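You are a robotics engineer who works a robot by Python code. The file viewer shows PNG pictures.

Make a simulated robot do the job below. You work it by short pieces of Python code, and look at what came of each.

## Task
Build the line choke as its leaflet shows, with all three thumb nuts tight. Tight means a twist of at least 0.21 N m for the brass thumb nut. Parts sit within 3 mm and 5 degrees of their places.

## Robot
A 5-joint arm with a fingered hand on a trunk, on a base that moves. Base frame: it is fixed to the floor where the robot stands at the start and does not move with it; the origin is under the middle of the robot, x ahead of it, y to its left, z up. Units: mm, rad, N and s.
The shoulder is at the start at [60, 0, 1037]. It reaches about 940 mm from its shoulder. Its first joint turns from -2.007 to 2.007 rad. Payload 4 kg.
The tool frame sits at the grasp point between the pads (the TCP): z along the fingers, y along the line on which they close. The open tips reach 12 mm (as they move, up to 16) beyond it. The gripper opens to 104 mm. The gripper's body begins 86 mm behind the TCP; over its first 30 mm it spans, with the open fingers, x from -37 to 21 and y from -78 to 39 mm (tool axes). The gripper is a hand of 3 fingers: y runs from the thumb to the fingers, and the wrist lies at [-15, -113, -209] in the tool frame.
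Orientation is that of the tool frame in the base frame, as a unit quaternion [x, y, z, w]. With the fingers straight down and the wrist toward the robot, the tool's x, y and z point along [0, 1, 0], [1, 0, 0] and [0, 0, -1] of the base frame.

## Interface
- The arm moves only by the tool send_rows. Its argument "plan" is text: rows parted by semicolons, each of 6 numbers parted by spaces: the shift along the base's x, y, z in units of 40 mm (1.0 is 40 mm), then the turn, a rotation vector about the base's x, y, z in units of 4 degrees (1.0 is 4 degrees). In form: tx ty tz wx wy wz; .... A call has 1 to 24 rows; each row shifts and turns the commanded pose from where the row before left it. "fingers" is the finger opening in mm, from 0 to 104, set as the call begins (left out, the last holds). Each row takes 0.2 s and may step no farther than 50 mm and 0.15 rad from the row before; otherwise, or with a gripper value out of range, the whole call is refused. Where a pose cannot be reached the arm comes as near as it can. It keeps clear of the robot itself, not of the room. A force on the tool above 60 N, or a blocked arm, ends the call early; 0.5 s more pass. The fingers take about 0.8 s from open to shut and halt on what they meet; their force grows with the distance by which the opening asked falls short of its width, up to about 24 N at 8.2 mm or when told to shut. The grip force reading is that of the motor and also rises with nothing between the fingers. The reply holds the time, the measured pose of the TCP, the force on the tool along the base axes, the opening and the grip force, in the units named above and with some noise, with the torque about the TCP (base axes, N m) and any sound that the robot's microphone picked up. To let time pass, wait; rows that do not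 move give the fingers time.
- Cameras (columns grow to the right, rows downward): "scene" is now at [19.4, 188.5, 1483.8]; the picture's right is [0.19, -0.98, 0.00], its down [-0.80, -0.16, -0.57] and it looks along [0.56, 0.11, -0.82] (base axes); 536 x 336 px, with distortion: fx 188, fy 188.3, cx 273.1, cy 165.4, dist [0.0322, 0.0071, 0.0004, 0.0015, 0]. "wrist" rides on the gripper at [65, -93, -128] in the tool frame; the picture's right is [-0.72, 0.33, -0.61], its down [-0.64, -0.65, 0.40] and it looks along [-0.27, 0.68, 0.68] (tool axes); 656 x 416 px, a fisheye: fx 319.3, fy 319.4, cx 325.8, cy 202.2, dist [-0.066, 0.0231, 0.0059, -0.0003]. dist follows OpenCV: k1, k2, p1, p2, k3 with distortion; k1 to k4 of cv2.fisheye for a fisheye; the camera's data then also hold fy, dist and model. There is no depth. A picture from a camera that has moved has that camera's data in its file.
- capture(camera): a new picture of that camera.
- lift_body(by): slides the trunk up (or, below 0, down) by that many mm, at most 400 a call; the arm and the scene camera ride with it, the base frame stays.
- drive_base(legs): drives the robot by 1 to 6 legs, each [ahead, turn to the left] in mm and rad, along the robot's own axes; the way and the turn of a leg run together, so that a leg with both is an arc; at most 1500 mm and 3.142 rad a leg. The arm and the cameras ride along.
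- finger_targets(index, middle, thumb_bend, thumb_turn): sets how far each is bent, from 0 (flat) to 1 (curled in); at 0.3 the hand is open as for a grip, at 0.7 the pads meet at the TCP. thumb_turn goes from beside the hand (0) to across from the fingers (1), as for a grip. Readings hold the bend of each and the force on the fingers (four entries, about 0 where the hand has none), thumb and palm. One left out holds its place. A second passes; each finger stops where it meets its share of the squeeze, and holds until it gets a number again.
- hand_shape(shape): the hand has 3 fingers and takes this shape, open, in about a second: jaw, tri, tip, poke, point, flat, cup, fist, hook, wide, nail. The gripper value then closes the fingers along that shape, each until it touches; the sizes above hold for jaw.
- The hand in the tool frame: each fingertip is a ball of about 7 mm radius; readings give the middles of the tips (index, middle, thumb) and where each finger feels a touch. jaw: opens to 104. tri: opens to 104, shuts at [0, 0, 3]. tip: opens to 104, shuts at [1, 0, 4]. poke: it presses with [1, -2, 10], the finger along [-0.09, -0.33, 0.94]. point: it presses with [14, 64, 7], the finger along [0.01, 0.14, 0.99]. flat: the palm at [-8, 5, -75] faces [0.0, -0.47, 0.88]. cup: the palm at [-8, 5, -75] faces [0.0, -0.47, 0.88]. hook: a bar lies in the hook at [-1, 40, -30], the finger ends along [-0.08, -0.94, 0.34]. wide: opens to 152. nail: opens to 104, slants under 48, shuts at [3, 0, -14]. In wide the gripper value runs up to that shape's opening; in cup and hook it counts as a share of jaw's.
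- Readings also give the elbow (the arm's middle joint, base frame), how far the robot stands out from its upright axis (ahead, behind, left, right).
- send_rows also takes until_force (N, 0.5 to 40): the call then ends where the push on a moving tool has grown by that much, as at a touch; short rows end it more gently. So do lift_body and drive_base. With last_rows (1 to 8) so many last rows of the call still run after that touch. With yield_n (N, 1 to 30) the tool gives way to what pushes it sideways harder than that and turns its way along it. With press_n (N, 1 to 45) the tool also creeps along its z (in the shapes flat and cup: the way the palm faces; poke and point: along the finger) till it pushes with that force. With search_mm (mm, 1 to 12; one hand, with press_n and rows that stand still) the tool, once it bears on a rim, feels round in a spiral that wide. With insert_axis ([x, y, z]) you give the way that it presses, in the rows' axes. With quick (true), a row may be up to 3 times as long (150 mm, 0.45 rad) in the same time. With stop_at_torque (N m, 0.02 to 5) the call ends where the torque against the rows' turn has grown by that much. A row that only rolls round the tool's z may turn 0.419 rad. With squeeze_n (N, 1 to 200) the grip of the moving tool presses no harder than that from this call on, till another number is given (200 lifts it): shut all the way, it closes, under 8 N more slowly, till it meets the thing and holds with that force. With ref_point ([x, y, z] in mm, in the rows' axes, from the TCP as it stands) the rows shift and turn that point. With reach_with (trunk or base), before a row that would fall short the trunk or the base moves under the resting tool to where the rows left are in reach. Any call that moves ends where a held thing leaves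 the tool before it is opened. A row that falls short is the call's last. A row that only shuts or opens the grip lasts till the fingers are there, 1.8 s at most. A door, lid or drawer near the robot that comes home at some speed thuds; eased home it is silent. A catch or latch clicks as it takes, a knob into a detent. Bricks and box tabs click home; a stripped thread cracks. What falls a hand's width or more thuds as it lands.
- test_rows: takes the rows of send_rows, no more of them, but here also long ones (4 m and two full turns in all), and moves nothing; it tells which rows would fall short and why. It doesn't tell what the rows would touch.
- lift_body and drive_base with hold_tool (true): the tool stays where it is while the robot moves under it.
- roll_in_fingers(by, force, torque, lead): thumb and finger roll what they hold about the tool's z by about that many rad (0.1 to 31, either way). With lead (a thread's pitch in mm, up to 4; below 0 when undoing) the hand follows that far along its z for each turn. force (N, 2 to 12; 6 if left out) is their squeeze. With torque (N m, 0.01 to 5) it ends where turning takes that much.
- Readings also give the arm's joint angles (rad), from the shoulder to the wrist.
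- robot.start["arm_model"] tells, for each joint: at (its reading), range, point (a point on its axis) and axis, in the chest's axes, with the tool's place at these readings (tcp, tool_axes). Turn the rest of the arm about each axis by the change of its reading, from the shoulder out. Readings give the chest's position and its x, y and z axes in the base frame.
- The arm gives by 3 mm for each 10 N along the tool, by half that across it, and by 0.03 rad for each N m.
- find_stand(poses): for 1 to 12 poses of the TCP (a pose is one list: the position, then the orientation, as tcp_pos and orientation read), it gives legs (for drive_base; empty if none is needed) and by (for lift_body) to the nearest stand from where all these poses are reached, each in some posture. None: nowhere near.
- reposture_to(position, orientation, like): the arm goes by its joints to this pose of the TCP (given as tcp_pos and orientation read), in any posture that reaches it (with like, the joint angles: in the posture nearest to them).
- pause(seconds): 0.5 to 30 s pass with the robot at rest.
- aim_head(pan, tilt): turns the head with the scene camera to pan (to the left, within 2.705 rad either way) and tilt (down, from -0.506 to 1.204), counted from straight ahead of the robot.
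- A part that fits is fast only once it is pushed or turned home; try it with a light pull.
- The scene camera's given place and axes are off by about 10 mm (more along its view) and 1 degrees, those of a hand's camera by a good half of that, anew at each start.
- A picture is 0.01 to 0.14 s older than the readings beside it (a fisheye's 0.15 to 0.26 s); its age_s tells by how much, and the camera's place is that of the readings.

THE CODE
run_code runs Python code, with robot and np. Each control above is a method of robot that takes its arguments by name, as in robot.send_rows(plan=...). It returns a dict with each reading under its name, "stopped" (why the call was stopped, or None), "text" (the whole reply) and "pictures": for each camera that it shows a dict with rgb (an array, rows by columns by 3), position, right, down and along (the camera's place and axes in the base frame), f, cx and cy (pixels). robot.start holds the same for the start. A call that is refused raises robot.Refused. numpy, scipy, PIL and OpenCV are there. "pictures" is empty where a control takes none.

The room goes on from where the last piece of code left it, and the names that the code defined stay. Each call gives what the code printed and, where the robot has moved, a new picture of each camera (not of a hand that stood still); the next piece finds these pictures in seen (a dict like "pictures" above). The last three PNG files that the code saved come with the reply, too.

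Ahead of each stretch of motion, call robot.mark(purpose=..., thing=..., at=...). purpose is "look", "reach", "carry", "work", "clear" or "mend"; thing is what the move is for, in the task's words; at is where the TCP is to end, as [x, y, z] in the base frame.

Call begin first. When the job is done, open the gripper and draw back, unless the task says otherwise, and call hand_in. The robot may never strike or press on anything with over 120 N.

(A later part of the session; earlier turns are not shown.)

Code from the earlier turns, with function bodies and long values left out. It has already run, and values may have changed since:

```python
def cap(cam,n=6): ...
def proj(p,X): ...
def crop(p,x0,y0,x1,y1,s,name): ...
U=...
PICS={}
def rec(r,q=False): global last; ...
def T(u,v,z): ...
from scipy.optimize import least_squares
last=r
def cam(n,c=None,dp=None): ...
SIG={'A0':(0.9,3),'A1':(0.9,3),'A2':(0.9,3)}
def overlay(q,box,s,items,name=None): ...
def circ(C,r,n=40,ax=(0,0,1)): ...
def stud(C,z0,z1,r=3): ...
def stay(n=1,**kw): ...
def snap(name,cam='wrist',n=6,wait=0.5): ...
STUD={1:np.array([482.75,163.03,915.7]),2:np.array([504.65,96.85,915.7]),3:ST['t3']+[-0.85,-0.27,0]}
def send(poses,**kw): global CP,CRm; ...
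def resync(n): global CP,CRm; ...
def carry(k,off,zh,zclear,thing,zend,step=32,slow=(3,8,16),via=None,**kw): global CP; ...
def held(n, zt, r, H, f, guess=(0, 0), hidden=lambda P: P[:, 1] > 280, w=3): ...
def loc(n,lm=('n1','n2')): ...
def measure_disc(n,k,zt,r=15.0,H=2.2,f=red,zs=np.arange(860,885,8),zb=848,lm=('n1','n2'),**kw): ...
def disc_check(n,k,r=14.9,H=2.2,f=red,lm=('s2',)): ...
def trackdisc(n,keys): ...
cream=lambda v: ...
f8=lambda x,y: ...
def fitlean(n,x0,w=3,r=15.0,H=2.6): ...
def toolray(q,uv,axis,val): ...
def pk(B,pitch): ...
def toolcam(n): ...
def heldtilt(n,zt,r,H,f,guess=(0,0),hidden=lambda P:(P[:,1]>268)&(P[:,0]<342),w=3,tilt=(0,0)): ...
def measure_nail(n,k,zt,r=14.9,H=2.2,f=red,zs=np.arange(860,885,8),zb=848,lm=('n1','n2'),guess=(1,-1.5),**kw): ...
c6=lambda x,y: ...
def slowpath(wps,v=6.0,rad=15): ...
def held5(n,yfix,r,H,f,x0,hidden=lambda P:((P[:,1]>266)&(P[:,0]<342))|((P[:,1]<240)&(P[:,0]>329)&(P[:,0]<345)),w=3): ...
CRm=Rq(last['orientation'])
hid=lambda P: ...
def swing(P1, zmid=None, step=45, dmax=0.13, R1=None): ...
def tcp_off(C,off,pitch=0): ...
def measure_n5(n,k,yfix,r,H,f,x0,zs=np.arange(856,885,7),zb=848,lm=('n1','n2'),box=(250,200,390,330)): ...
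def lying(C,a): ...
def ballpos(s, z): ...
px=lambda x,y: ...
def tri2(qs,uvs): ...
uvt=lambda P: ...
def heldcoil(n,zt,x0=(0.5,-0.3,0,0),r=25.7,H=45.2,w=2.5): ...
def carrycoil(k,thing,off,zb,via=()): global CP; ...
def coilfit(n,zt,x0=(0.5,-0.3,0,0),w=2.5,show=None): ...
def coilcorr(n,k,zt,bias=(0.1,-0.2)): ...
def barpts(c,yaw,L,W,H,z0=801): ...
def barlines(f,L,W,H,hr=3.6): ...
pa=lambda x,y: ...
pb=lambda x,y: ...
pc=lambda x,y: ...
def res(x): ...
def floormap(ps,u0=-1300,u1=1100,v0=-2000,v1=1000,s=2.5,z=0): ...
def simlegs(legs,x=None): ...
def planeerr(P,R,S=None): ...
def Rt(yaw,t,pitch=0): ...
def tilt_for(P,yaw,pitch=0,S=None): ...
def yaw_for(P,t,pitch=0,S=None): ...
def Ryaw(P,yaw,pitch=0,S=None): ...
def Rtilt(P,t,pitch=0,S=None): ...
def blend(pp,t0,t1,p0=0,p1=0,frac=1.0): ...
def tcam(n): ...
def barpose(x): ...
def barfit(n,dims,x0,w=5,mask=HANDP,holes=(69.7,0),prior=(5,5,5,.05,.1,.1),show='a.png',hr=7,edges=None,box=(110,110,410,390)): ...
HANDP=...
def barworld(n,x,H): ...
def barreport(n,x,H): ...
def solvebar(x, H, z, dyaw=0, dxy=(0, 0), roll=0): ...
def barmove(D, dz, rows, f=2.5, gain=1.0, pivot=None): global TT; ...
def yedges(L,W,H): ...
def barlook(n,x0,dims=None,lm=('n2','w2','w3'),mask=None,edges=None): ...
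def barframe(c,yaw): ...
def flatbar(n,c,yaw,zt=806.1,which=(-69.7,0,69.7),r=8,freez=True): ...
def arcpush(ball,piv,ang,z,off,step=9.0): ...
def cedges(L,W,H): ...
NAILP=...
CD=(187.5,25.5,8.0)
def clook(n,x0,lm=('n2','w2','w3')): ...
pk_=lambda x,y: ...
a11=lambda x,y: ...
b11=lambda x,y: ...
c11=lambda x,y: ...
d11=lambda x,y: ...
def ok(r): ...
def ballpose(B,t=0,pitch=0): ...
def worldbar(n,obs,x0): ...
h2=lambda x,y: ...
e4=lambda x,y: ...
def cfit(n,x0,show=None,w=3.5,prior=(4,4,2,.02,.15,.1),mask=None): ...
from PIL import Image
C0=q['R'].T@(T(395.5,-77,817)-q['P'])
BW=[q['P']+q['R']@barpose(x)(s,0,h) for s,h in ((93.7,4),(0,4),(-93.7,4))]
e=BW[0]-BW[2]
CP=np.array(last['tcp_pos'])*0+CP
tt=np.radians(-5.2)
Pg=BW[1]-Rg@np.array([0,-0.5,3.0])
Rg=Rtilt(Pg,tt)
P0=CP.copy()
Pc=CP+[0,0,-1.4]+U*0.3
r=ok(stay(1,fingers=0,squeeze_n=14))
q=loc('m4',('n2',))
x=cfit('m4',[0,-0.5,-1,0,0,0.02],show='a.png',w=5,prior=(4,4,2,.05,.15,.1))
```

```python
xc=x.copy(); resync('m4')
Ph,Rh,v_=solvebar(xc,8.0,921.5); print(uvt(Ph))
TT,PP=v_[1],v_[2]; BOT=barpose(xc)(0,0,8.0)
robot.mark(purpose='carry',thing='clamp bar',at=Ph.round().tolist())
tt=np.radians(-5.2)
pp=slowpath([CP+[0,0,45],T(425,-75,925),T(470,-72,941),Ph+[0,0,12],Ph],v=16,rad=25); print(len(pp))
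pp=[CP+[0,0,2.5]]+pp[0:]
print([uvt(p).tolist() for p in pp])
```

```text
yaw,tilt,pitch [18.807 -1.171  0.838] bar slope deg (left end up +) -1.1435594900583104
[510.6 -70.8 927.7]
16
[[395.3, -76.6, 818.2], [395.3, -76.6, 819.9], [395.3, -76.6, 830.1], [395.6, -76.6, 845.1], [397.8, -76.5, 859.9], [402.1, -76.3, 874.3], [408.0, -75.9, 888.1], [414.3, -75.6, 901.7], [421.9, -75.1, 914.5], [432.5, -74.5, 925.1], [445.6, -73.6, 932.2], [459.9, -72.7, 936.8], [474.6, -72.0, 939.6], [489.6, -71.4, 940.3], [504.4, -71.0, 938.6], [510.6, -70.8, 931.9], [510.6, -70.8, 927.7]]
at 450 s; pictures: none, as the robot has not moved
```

```python
pp=pp[1:]; pp[0]=CP+[0,0,3]; pp[1]=CP+[0,0,12]; pp[2]=CP+[0,0,26]
n_=len(pp); ps=[(p,Rtilt(p,tt+(TT-tt)*a,PP*a)) for p,a in zip(pp,np.clip((np.arange(n_)-1)/(n_-5),0,1))]
r=ok(send(ps)); print(r.get('touch'),r['fingertips'])
x,D=clook('m5',xc)
```

```text
t 453.4 stop None tcp [505.9, 97.1, 926.7] z [-0.007 -0.024 -1.   ] F [-0.6, 0.2, -0.9] T [-0.01, 0.0, 0.01] w 19.9 gf 14.1 [7.6, 5.5, 0.0, 0.0, 13.1, 0.0]
    ['touch: [[9.4, 11.6, 4.0], [-8.6, 12.1, 5.1], [-0.8, -13.5, 2.9]]', "joints allow a turn about the tool's z of: [0.0, 0.0]"]
[[9.4, 11.6, 4.0], [-8.6, 12.1, 5.1], [-0.8, -13.5, 2.9]] [[7.7, 15.3, 4.1], [-9.5, 16.4, 3.5], [-0.5, -18.8, 3.1]]
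m5 75 dp [-1.06  -1.016  0.554  1.591 -0.223  2.956] rms 0.25503655284838816
bar [-0.33 -1.8  -1.65] rot deg [-0.4  -0.26  0.76] res 0.13 [57, 64, 12, 61, 12] [array([-0.2,  0.9]), array([0. , 0.2])]
to go (u,v,z): [[1.1, 1.4, -3.3], [1.2, 1.4, -5.0], [1.2, 1.4, -6.7]]
P-CP [-0.633 -1.113 -0.644]
at 453 s; pictures: scene, wrist, a.png
```

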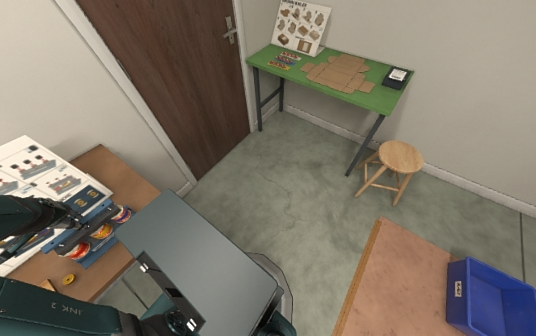

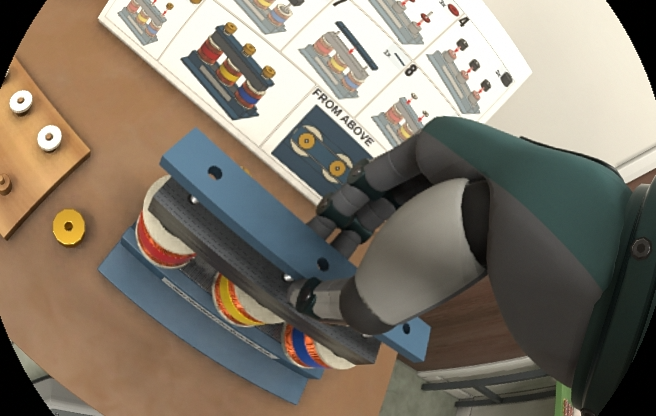

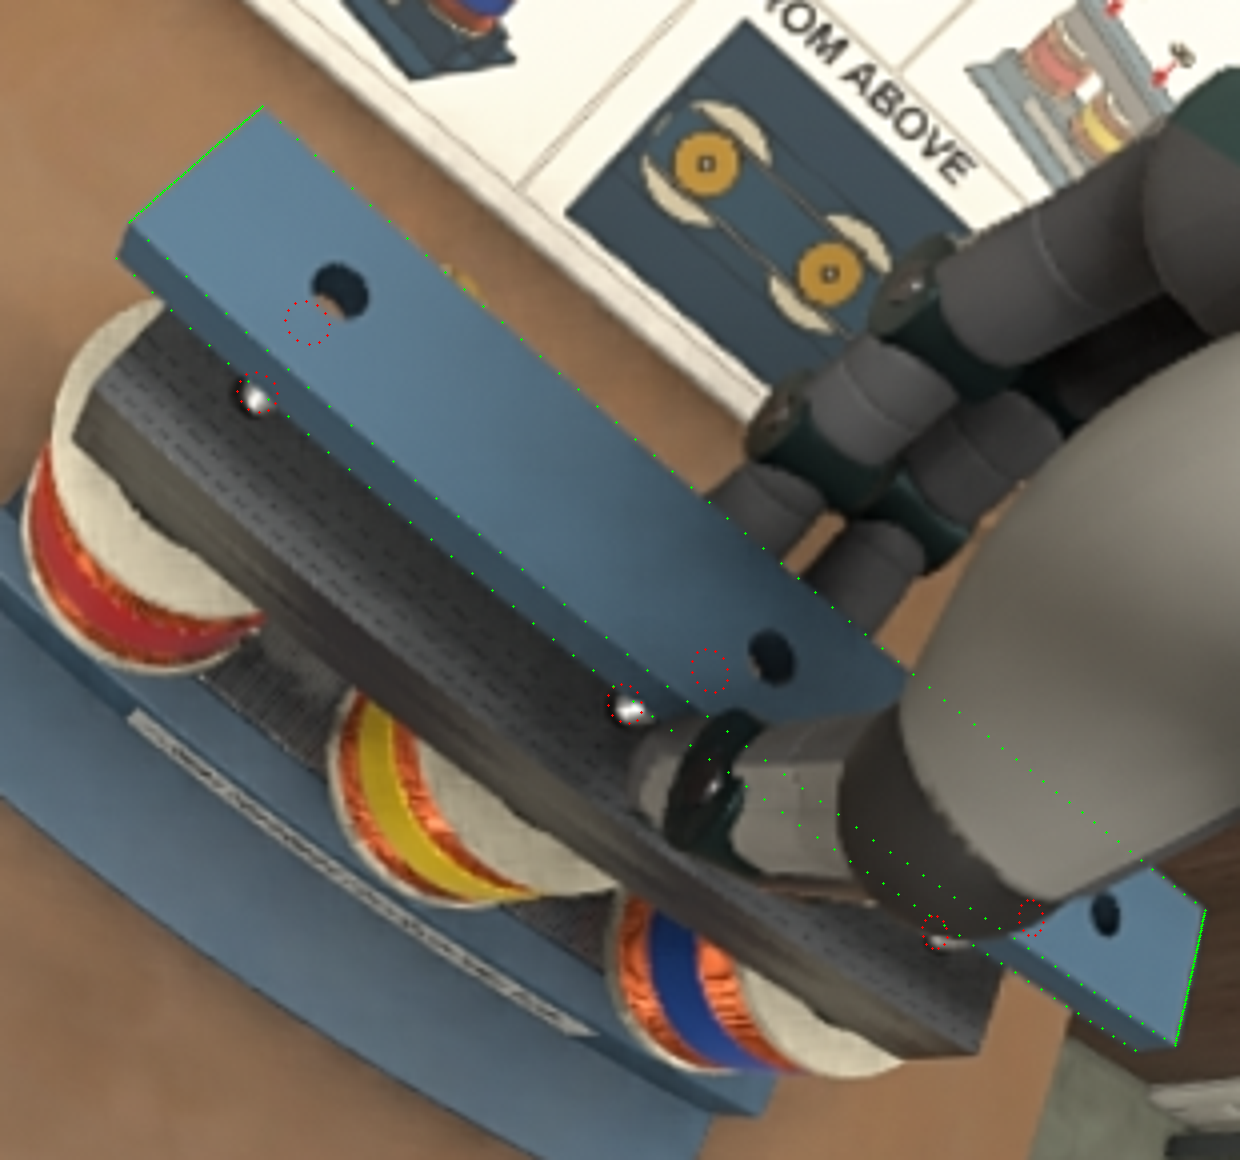

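```python
r=ok(barmove(D,0,[0.6,1.6],f=0))
x,D=clook('m6',xc)
```

```text
dyaw 0.05124860185040364 tilt -1.2107271973961793 shift [0.677 1.711 0.   ]
t 454.1 stop None tcp [506.9, 98.6, 923.8] z [-0.006 -0.023 -1.   ] F [-0.3, 0.7, -1.5] T [0.01, -0.01, 0.01] w 19.9 gf 14.0 [7.7, 5.6, 0.1, 0.0, 13.2, 0.0]
    ['touch: [[9.2, 11.4, 4.0], [-9.0, 11.0, 3.9], [-0.3, -14.3, 2.6]]', "joints allow a turn about the tool's z of: [0.0, 0.0]"]
m6 74 dp [-0.904 -1.056  1.506  1.682 -0.751  2.224] rms 0.26224949689145344
bar [-0.33 -1.79 -1.66] rot deg [-0.39 -0.26  0.76] res 0.13 [57, 64, 12, 61, 12] [array([-0.2,  0.9]), array([0. , 0.2])]
to go (u,v,z): [[-0.2, 0.4, -2.4], [-0.1, 0.4, -4.1], [-0.2, 0.4, -5.7]]
P-CP [-0.379 -1.47  -0.002]
at 454 s; pictures: scene, wrist, a.png
```

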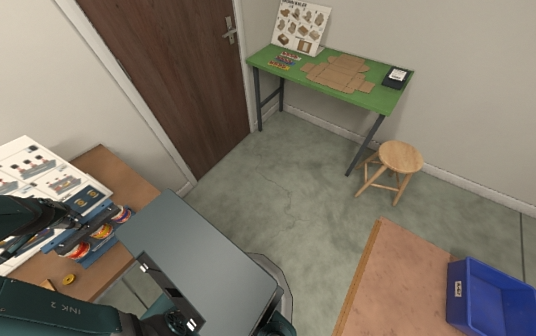

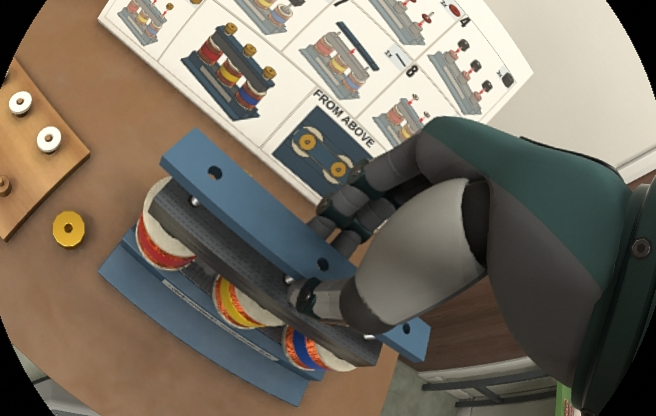

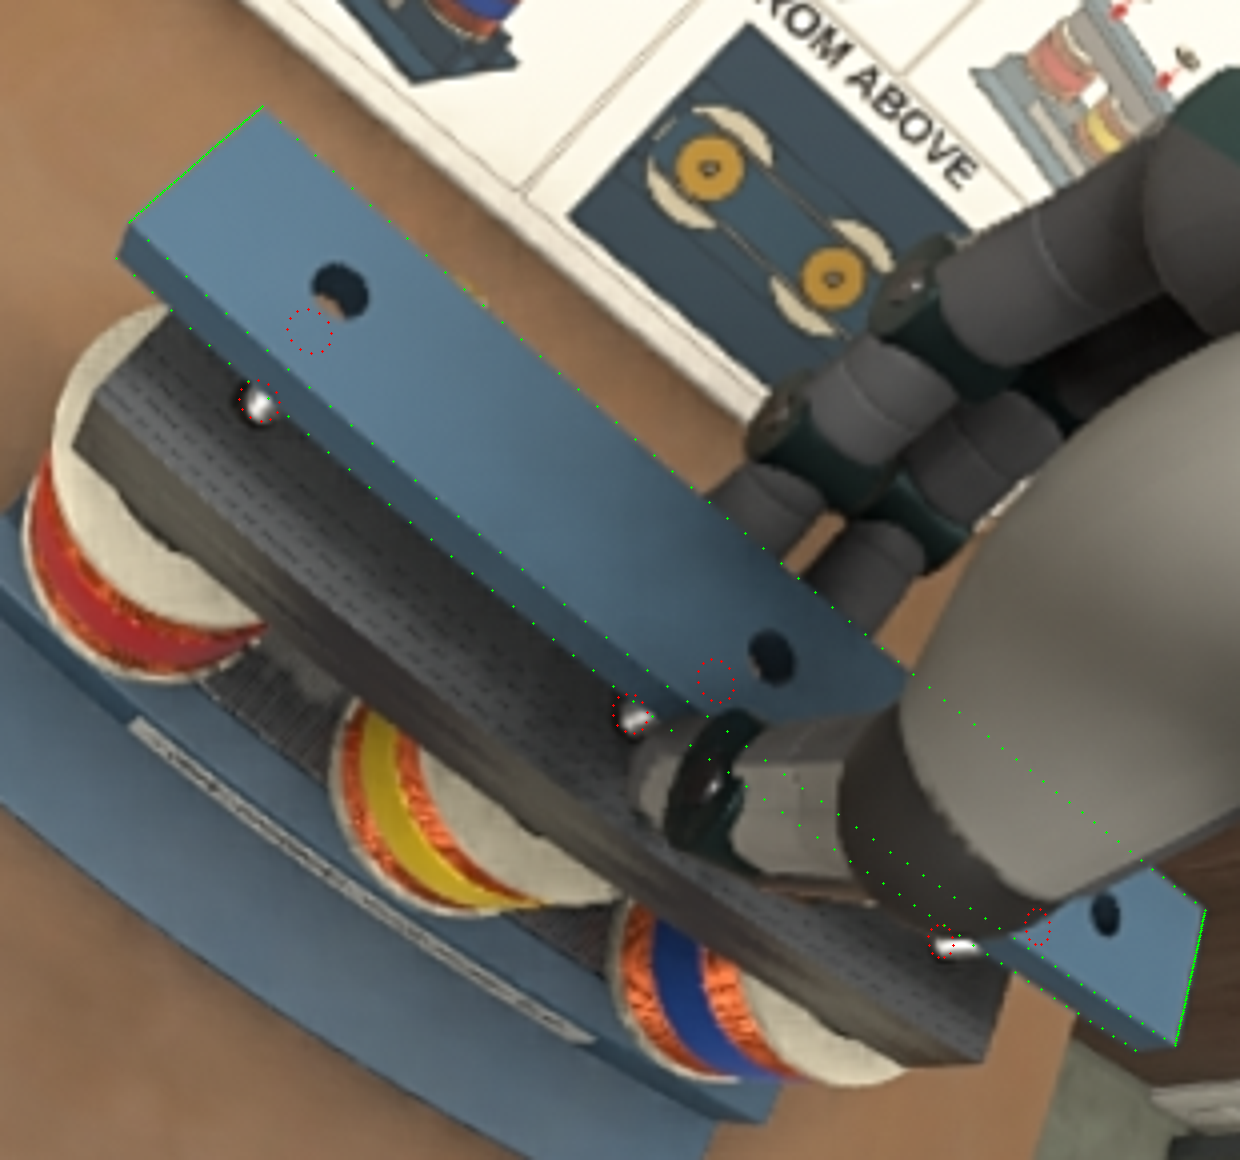

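```python
r=barmove(D,0,[1.2,2.6,4,5.5,7,9,11.5],f=2.5,gain=0.8); print(r.get('touch'))
x,D=clook('m7',xc)
```

```text
dyaw 0.017772852532561383 tilt -1.2243986224212264 shift [-0.202  0.278  0.   ]
t 455.0 stop stopped in row 2: the force on the tool changed by as much as was asked; the commanded pose now lies on the row's line, as far along as the tool got tcp [507.2, 98.9, 926.4] z [-0.008 -0.021 -1.   ] F [0.2, 0.0, 1.2] T [-0.06, 0.13, 0.02] w 17.8 gf 14.5 [4.5, 3.6, 0.0, 0.0, 11.0, 0.0]
    ['touch: [[8.9, 12.6, 4.3], [-9.9, 11.4, 2.6], [1.3, -13.6, 2.1]]', "joints allow a turn about the tool's z of: [0.0, 0.0]", "stopped in row 2: the force on the tool changed by as much as was asked; the commanded pose now lies on the row's line, as far along as the tool got"]
[[8.9, 12.6, 4.3], [-9.9, 11.4, 2.6], [1.3, -13.6, 2.1]]
m7 77 dp [-0.493 -0.717 -0.57   1.59  -0.364  4.312] rms 0.26092938364161034
bar [ 0.82 -1.51  0.04] rot deg [ 1.4   1.34 -0.42] res 0.13 [57, 61, 12, 60, 12] [array([-0. ,  0.8]), array([ 0. , -0.1])]
to go (u,v,z): [[1.1, -2.0, -2.1], [-0.3, -2.1, -1.8], [-1.8, -2.1, -1.4]]
P-CP [-0.399 -0.64  -0.917]
at 455 s; pictures: scene, wrist, a.png
```

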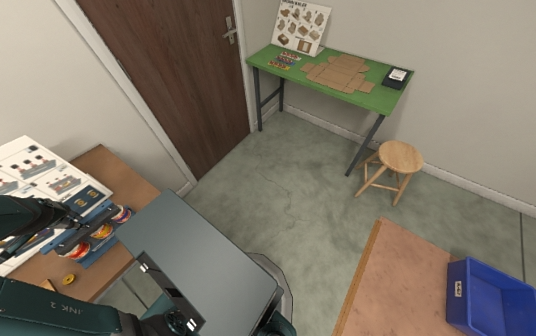

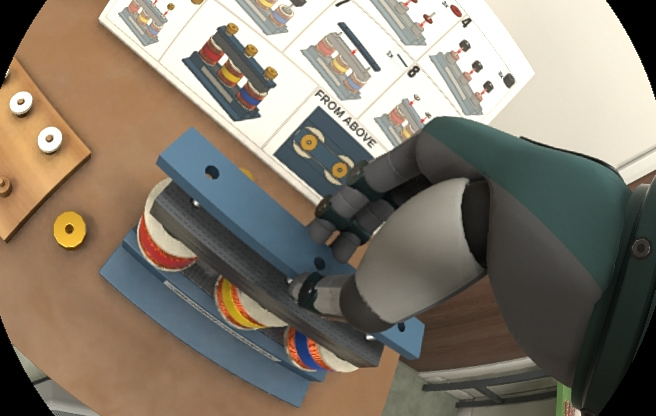

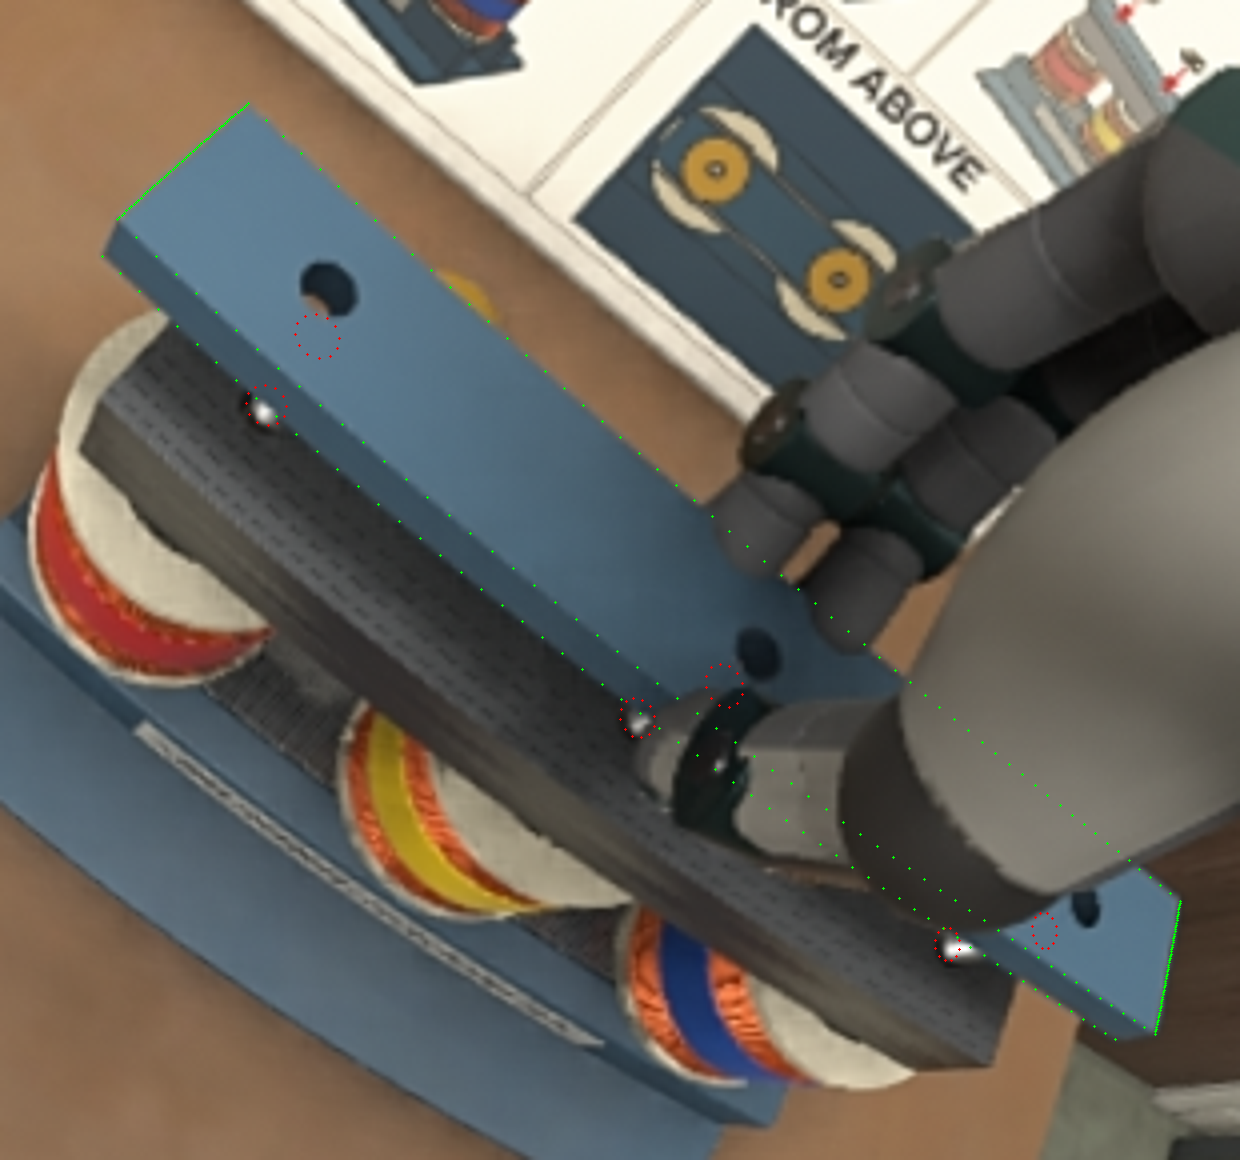

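```python
q=cam('m7')
x=barfit('m7',CD,np.array([0,-1.5,2,0,0.02,0]),mask=HANDP,holes=(69.7,0,-69.7),edges=cedges(*CD),w=4,prior=(30,30,30,.3,.5,.5),show='a.png',hr=6,box=(130,100,440,390))
D=barreport('m7',x,8.0); print(uvt(q['P']))
x6=barfit('m6',CD,xc,mask=HANDP,holes=(69.7,0,-69.7),edges=cedges(*CD),w=4,prior=(30,30,30,.3,.5,.5),show=None,hr=6,box=(130,100,440,390)); barreport('m6',x6,8.0); print(uvt(cam('m6')['P']))
ims=[Image.fromarray(PICS[k]['rgb'][190:330,260:400]).resize((770,770),Image.BICUBIC) for k in ('m6','m7')]
W_=Image.new('RGB',(1540,770)); [W_.paste(im,(i*770,0)) for i,im in enumerate(ims)]; W_.save('b.png')
print(last['text'])
```

```text
bar [ 0.77 -1.57 -0.03] rot deg [ 1.52  1.42 -0.46] res 0.13 [57, 61, 12, 60, 12] [array([0.1, 0.9]), array([-0. , -0.4]), array([ 0.1, -0. ])]
to go (u,v,z): [[1.2, -2.0, -2.3], [-0.2, -2.0, -1.8], [-1.7, -2.0, -1.3]]
[511.1 -69.5 925.5]
bar [-0.38 -1.8  -1.66] rot deg [-0.34 -0.18  0.71] res 0.13 [57, 64, 12, 61, 12] [array([-0.1,  1. ]), array([ 0., -0.]), array([0.1, 0.2])]
to go (u,v,z): [[-0.1, 0.5, -2.5], [-0.1, 0.4, -4.1], [-0.2, 0.4, -5.6]]
[510.9 -70.7 926.1]
time_s: 455.0
tcp_pos: [507.2, 98.9, 926.4]
orientation: [0.582, 0.813, -0.011, 0.003]
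ft_force: [0.2, 0.0, 1.2]
ft_torque: [-0.06, 0.13, 0.02]
width: 17.8
gripper_force: 14.5
shape: tri
bend: [0.65, 0.65, 0.62, 1.0]
finger forces: [4.5, 3.6, 0.0, 0.0, 11.0, 0.0]
fingertips: [[9.4, 13.4, 4.0], [-8.7, 13.4, 3.0], [0.5, -16.2, 2.2]]
touch: [[8.9, 12.6, 4.3], [-9.9, 11.4, 2.6], [1.3, -13.6, 2.1]]
joint angles: [1.564, 0.318, 0.0, 2.18, 0.0, 0.012, -0.031]
elbow: [172.4, -22.7, 1397.6]
joints allow a turn about the tool's z of: [0.0, 0.0]
trunk travel left (down, up): [-600.0, 390.0]
robot x, y, heading: [53.6, -118.9, 1.865]
stands out: [286.0, 286.0, 326.0, 550.0]
chest position: [55.5, -119.6, 1087.1]
chest axes: [[-0.2925, 0.9563, 0.0], [-0.9563, -0.2925, 0.0], [0.0, 0.0, 1.0]]
head pan, tilt: [-2.499, 0.951]
stopped in row 2: the force on the tool changed by as much as was asked; the commanded pose now lies on the row's line, as far along as the tool got
at 455 s; pictures: a.png, b.png
```

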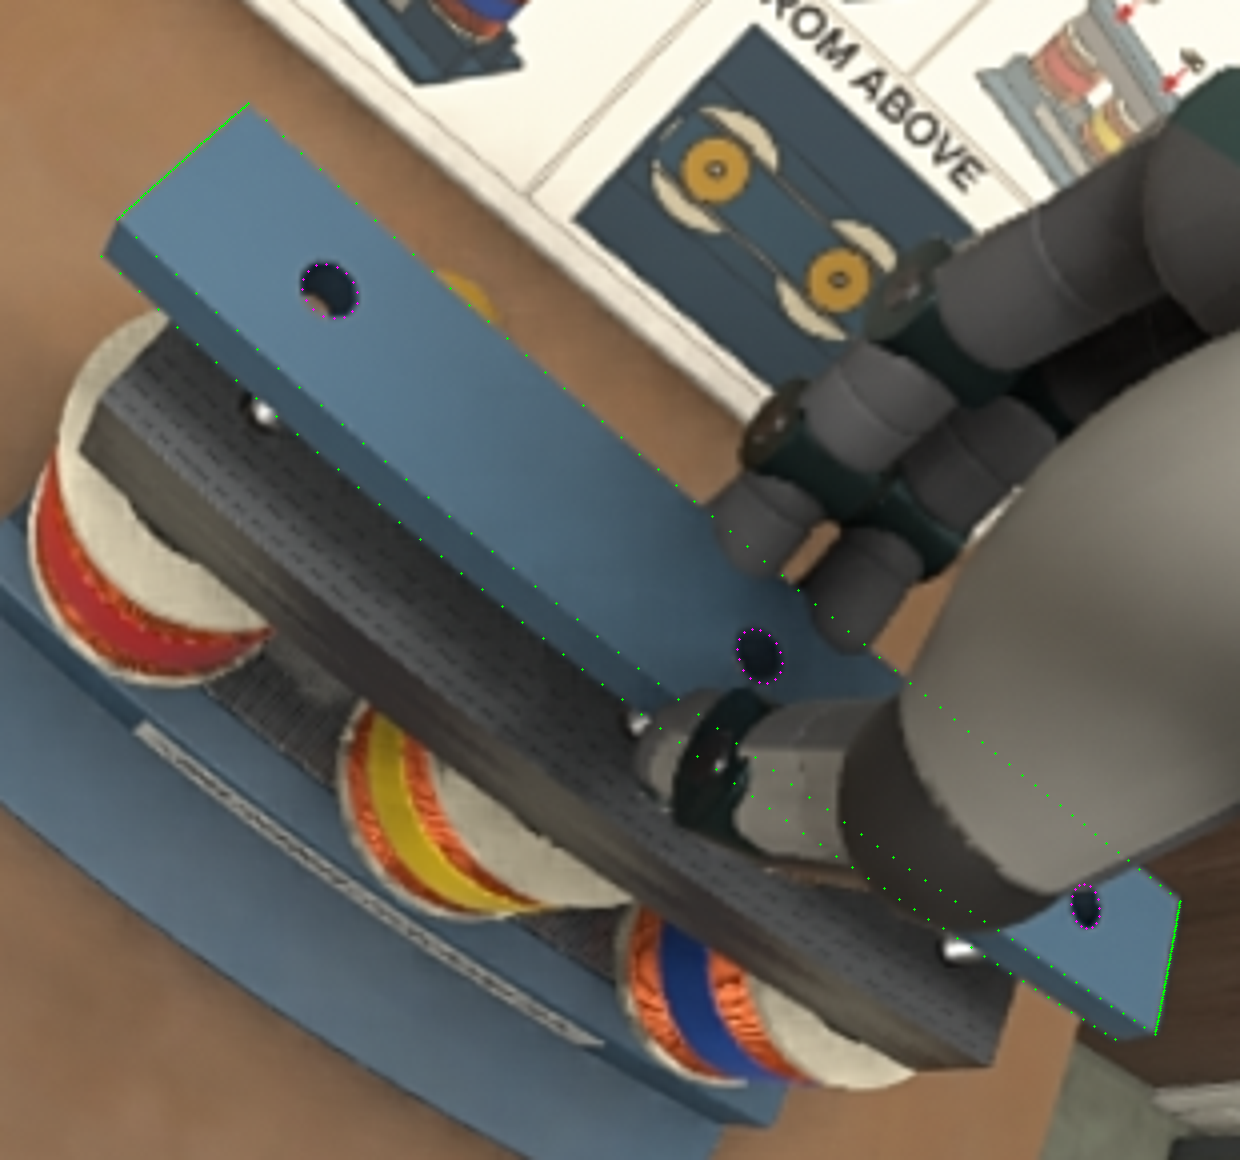

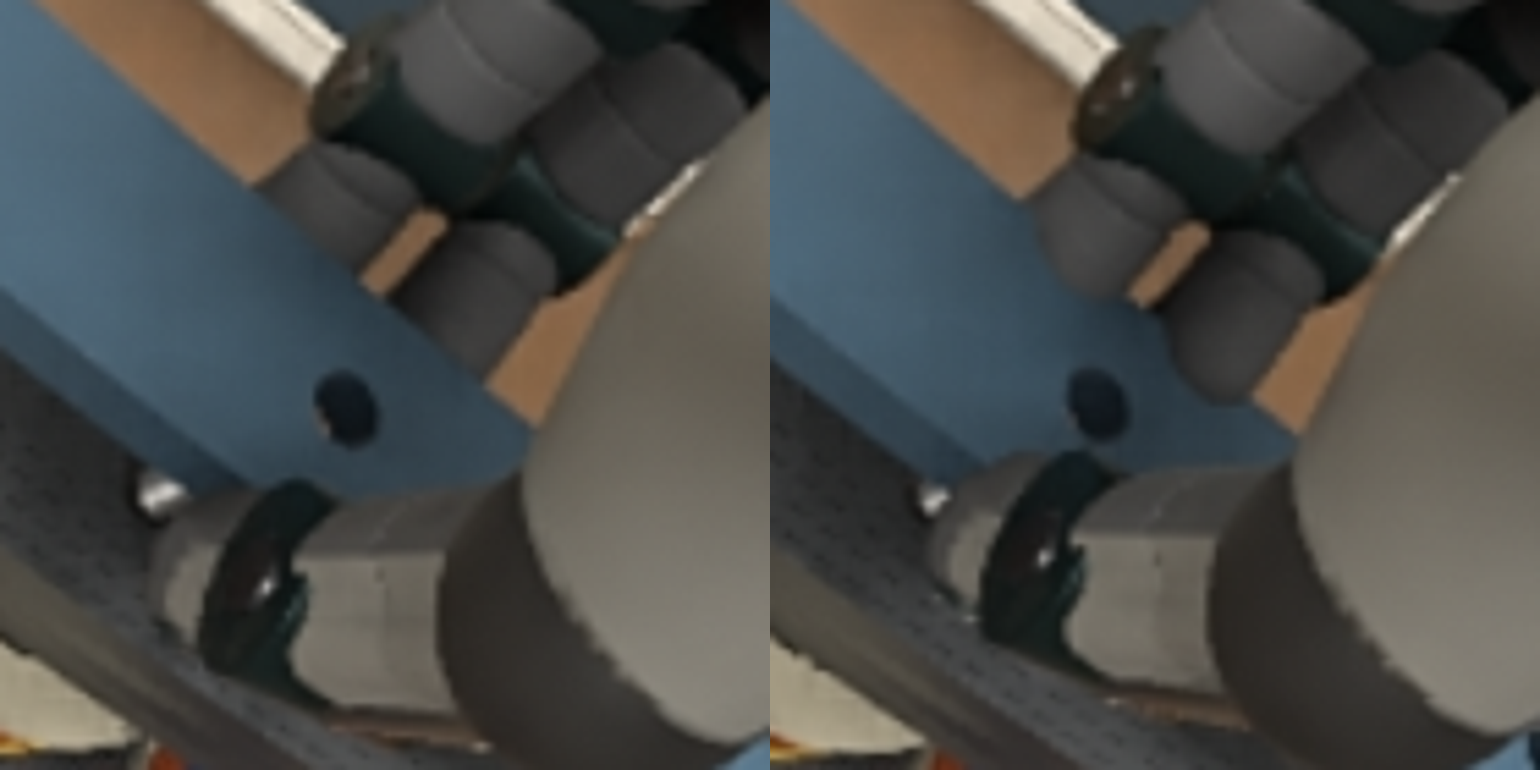

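```python
for i in range(3):
    r=robot.capture(camera='wrist'); print({k:r.get(k) for k in ('time_s','tcp_pos','ft_force','ft_torque','width','gripper_force','finger forces','fingertips','touch')})
print(r['text'][:1500])
snap('m8',n=1,wait=0); crop(PICS['m8'],130,100,440,390,4,'a.png')
```

```text
{'time_s': None, 'tcp_pos': None, 'ft_force': None, 'ft_torque': None, 'width': None, 'gripper_force': None, 'finger forces': None, 'fingertips': None, 'touch': None}
{'time_s': None, 'tcp_pos': None, 'ft_force': None, 'ft_torque': None, 'width': None, 'gripper_force': None, 'finger forces': None, 'fingertips': None, 'touch': None}
{'time_s': None, 'tcp_pos': None, 'ft_force': None, 'ft_torque': None, 'width': None, 'gripper_force': None, 'finger forces': None, 'fingertips': None, 'touch': None}
taken
at 455 s; pictures: a.png
```

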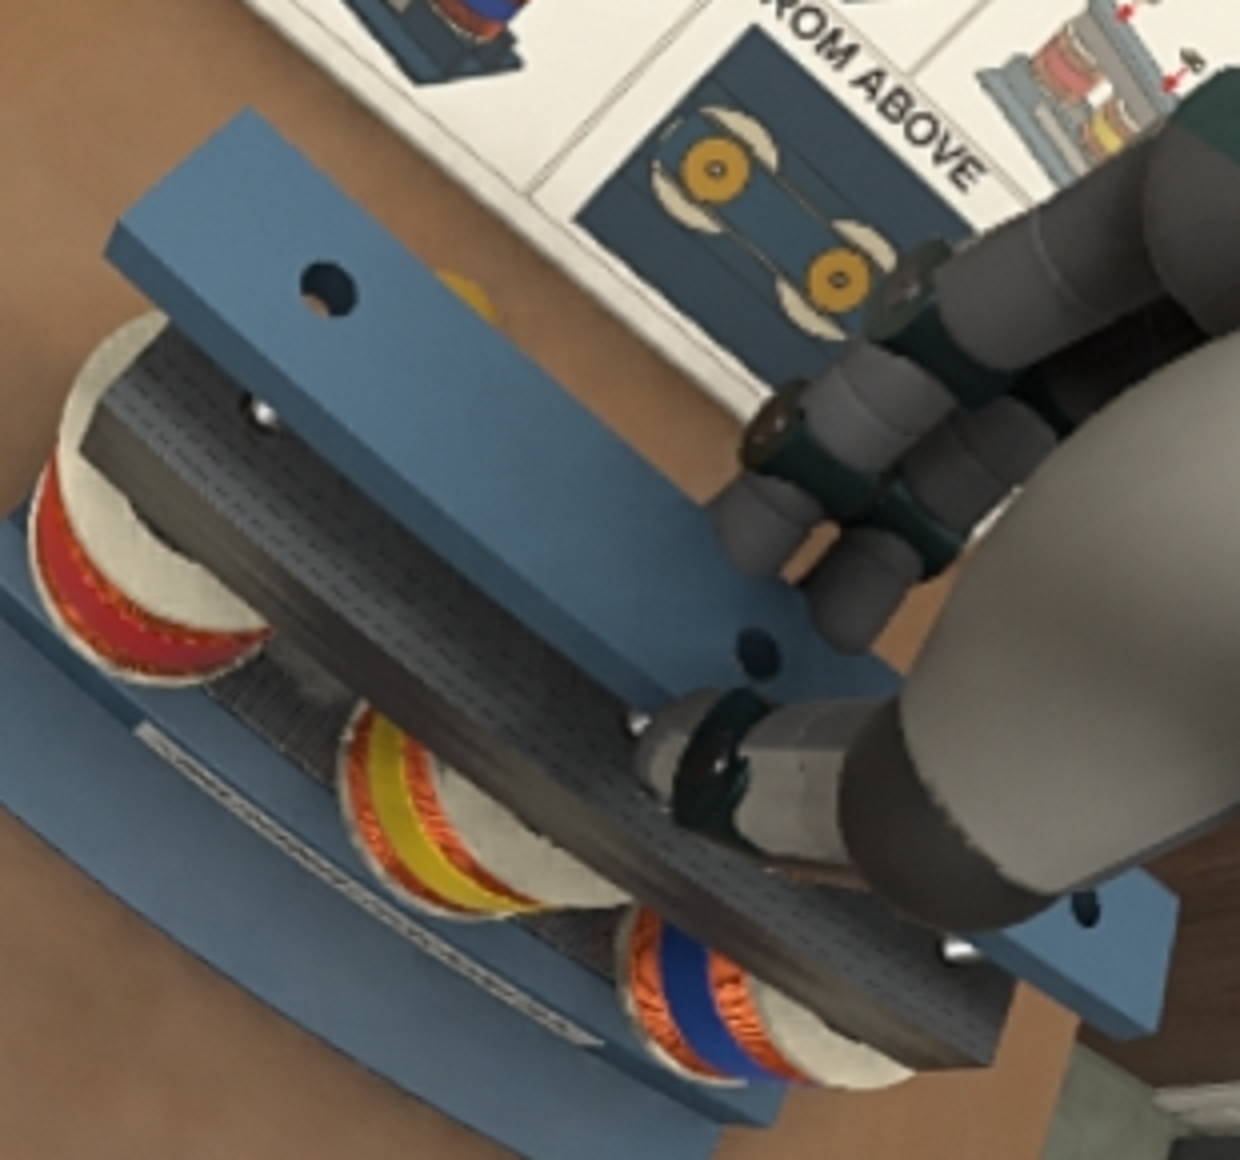

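```python
r=rec(robot.pause(seconds=0.5)); print(r['fingertips'])
def clook2(n,x0,wait=0.3):
    SIG[n]=(1.5,4.0); q=loc(n,('n2','w2','w3'))
    x=barfit(n,CD,np.array(x0,float),mask=HANDP,holes=(69.7,0,-69.7),edges=cedges(*CD),w=4,prior=(30,30,30,.3,.5,.5),show=None,hr=6)
    D=barreport(n,x,8.0); print('P',uvt(q['P']),'P-CP',uvt(q['P']-CP))
    f=barpose(x); W=lambda *a:q['P']+f(*a)@q['R'].T
    overlay(q,(130,100,440,390),4,sum([stud(STUD[k],893.9,915.7) for k in STUD],[])+[(W(*np.linspace(a,b,60).T),(0,255,0)) for a,b in cedges(*CD)],'a.png')
    return x,D
x,D=clook2('m9',x)
```

```text
t 455.5 stop None tcp [504.4, 99.6, 931.4] z [-0.005 -0.021 -1.   ] F [-7.1, -1.2, 12.4] T [-0.08, 0.09, -0.04] w 15.8 gf 13.5 [0.0, 0.1, 0.1, 0.0, 0.4, 0.0]
    ['mean force: [-3.14, -0.66, 10.55]', 'touch: [-, -, [0.7, -2.4, 4.0]]']
[[8.5, 5.9, 1.5], [-8.9, 7.7, 0.1], [1.4, -5.8, -1.5]]
m9 80 dp [ 0.026 -0.055  0.043  1.695 -0.071  4.155] rms 0.2639057297912838
bar [-7.5   8.67 19.14] rot deg [-28.26  -8.6    6.01] res 0.8 [31, 26, 2, 23, 12] [array([-0.2, -4.3]), array([ 0.6, -0.1]), array([ 0.2, -3.5])]
to go (u,v,z): [[-20.8, 8.2, 20.5], [-12.3, 6.9, 10.9], [-3.8, 5.6, 1.4]]
P [509.1 -68.4 930.9] P-CP [-2.5  0.7  4.5]
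at 456 s; pictures: scene, wrist, a.png
```

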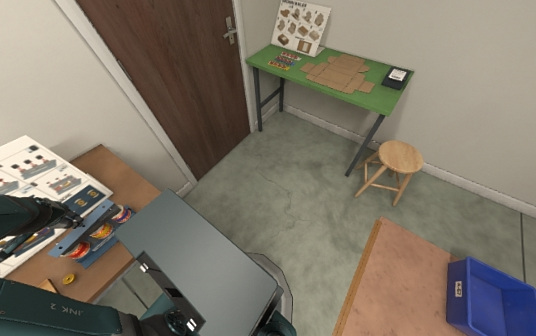

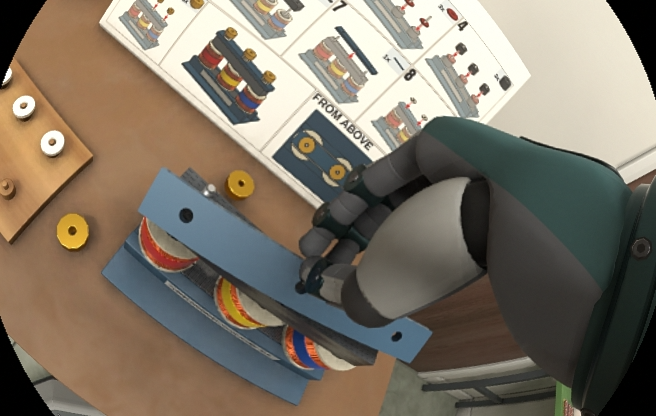

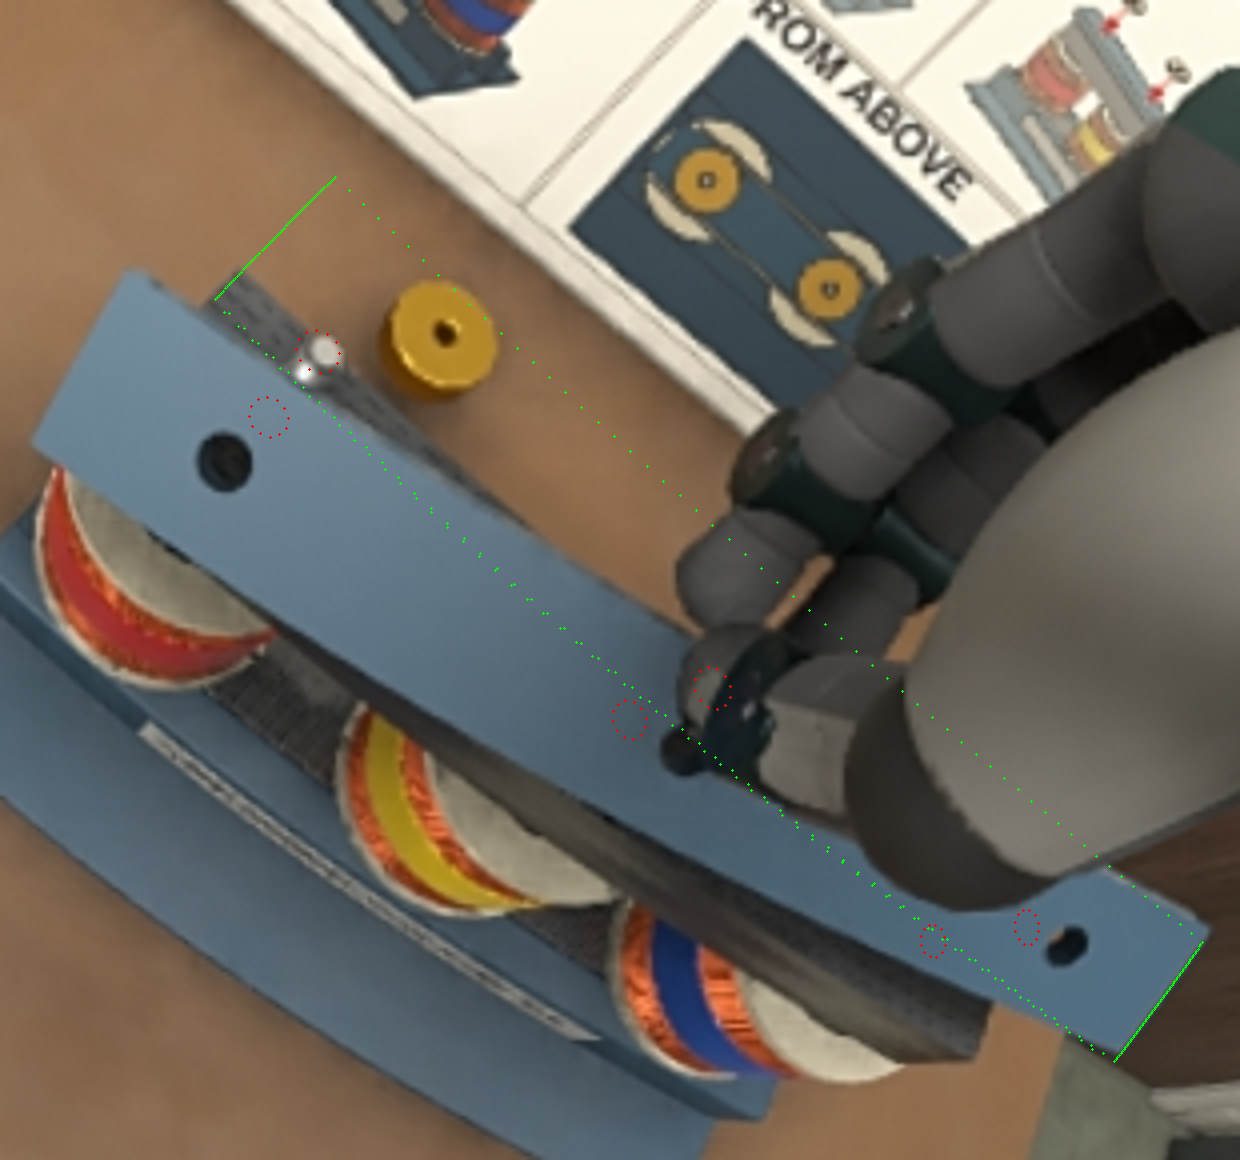

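```python
snap('m10',n=4,wait=0.0); p=PICS['m10']; print(p.get('age_s'), np.abs(p['rgb'].astype(float)-PICS['m9']['rgb']).mean())
q=cam('m9'); qt=tcam('m9')
# corners and holes read from the 4x crop
px=lambda a,b:np.array([130+(a+.5)/4-.5,100+(b+.5)/4-.5])
pts=[((69.7,0,0),px(225,462)),((0,0,0),px(685,752)),((-69.7,0,0),px(1067,946)),((93.75,12.75,0),px(130,268)),((93.75,-12.75,0),px(33,441)),((-93.75,12.75,0),px(1209,931)),((-93.75,-12.75,0),px(1115,1056))]
def res(x): f=barpose(x); return np.concatenate([proj(qt,f(*a))-b for a,b in pts])
s=least_squares(res,[0,-8,12,-0.5,0,0]); print(s.x[:3],np.degrees(s.x[3:]),np.abs(s.fun).max())
f=barpose(s.x)
for a in [(93.75,12.75,0),(93.75,-12.75,0),(93.75,-12.75,8),(93.75,12.75,8),(0,12.75,8),(0,-12.75,8),(-93.75,12.75,0),(-93.75,-12.75,0),(-93.75,-12.75,8),(-93.75,12.75,8)]: print(a,uvt(q['P']+q['R']@f(*a)))
ims=[]
for k,tips in (('m6',[[7.7,15.3,4.1],[-9.5,16.4,3.5],[-0.5,-18.8,3.1]]),('m7',[[9.4,13.4,4.0],[-8.7,13.4,3.0],[0.5,-16.2,2.2]])):
    qt=tcam(k); ims.append(overlay(qt,(260,190,400,330),5,[(circ(c,7,40,np.array(c)-qt['position']),(0,255,0)) for c in tips]))
Image.fromarray(np.hstack(ims)).save('b.png')
crop(PICS['m10'],110,100,450,410,4,'a.png')
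ps=cap('scene'); crop(ps,30,180,150,300,9,'c.png')
```

```text
0.205 2.1915760338492807
[ -1.385 -11.945  12.876] [-39.57   -4.362  -5.853] 0.8053833227332916
(93.75, 12.75, 0) [500.   24.5 914.8]
(93.75, -12.75, 0) [480.3  21.1 898.9]
(93.75, -12.75, 8) [485.3  20.7 892.7]
(93.75, 12.75, 8) [505.   24.1 908.6]
(0, 12.75, 8) [511.9 -68.7 919.9]
(0, -12.75, 8) [492.2 -72.1 904.1]
(-93.75, 12.75, 0) [ 513.8 -161.1  937.4]
(-93.75, -12.75, 0) [ 494.1 -164.5  921.6]
(-93.75, -12.75, 8) [ 499.1 -164.9  915.4]
(-93.75, 12.75, 8) [ 518.8 -161.5  931.2]
at 456 s; pictures: b.png, a.png, c.png
```

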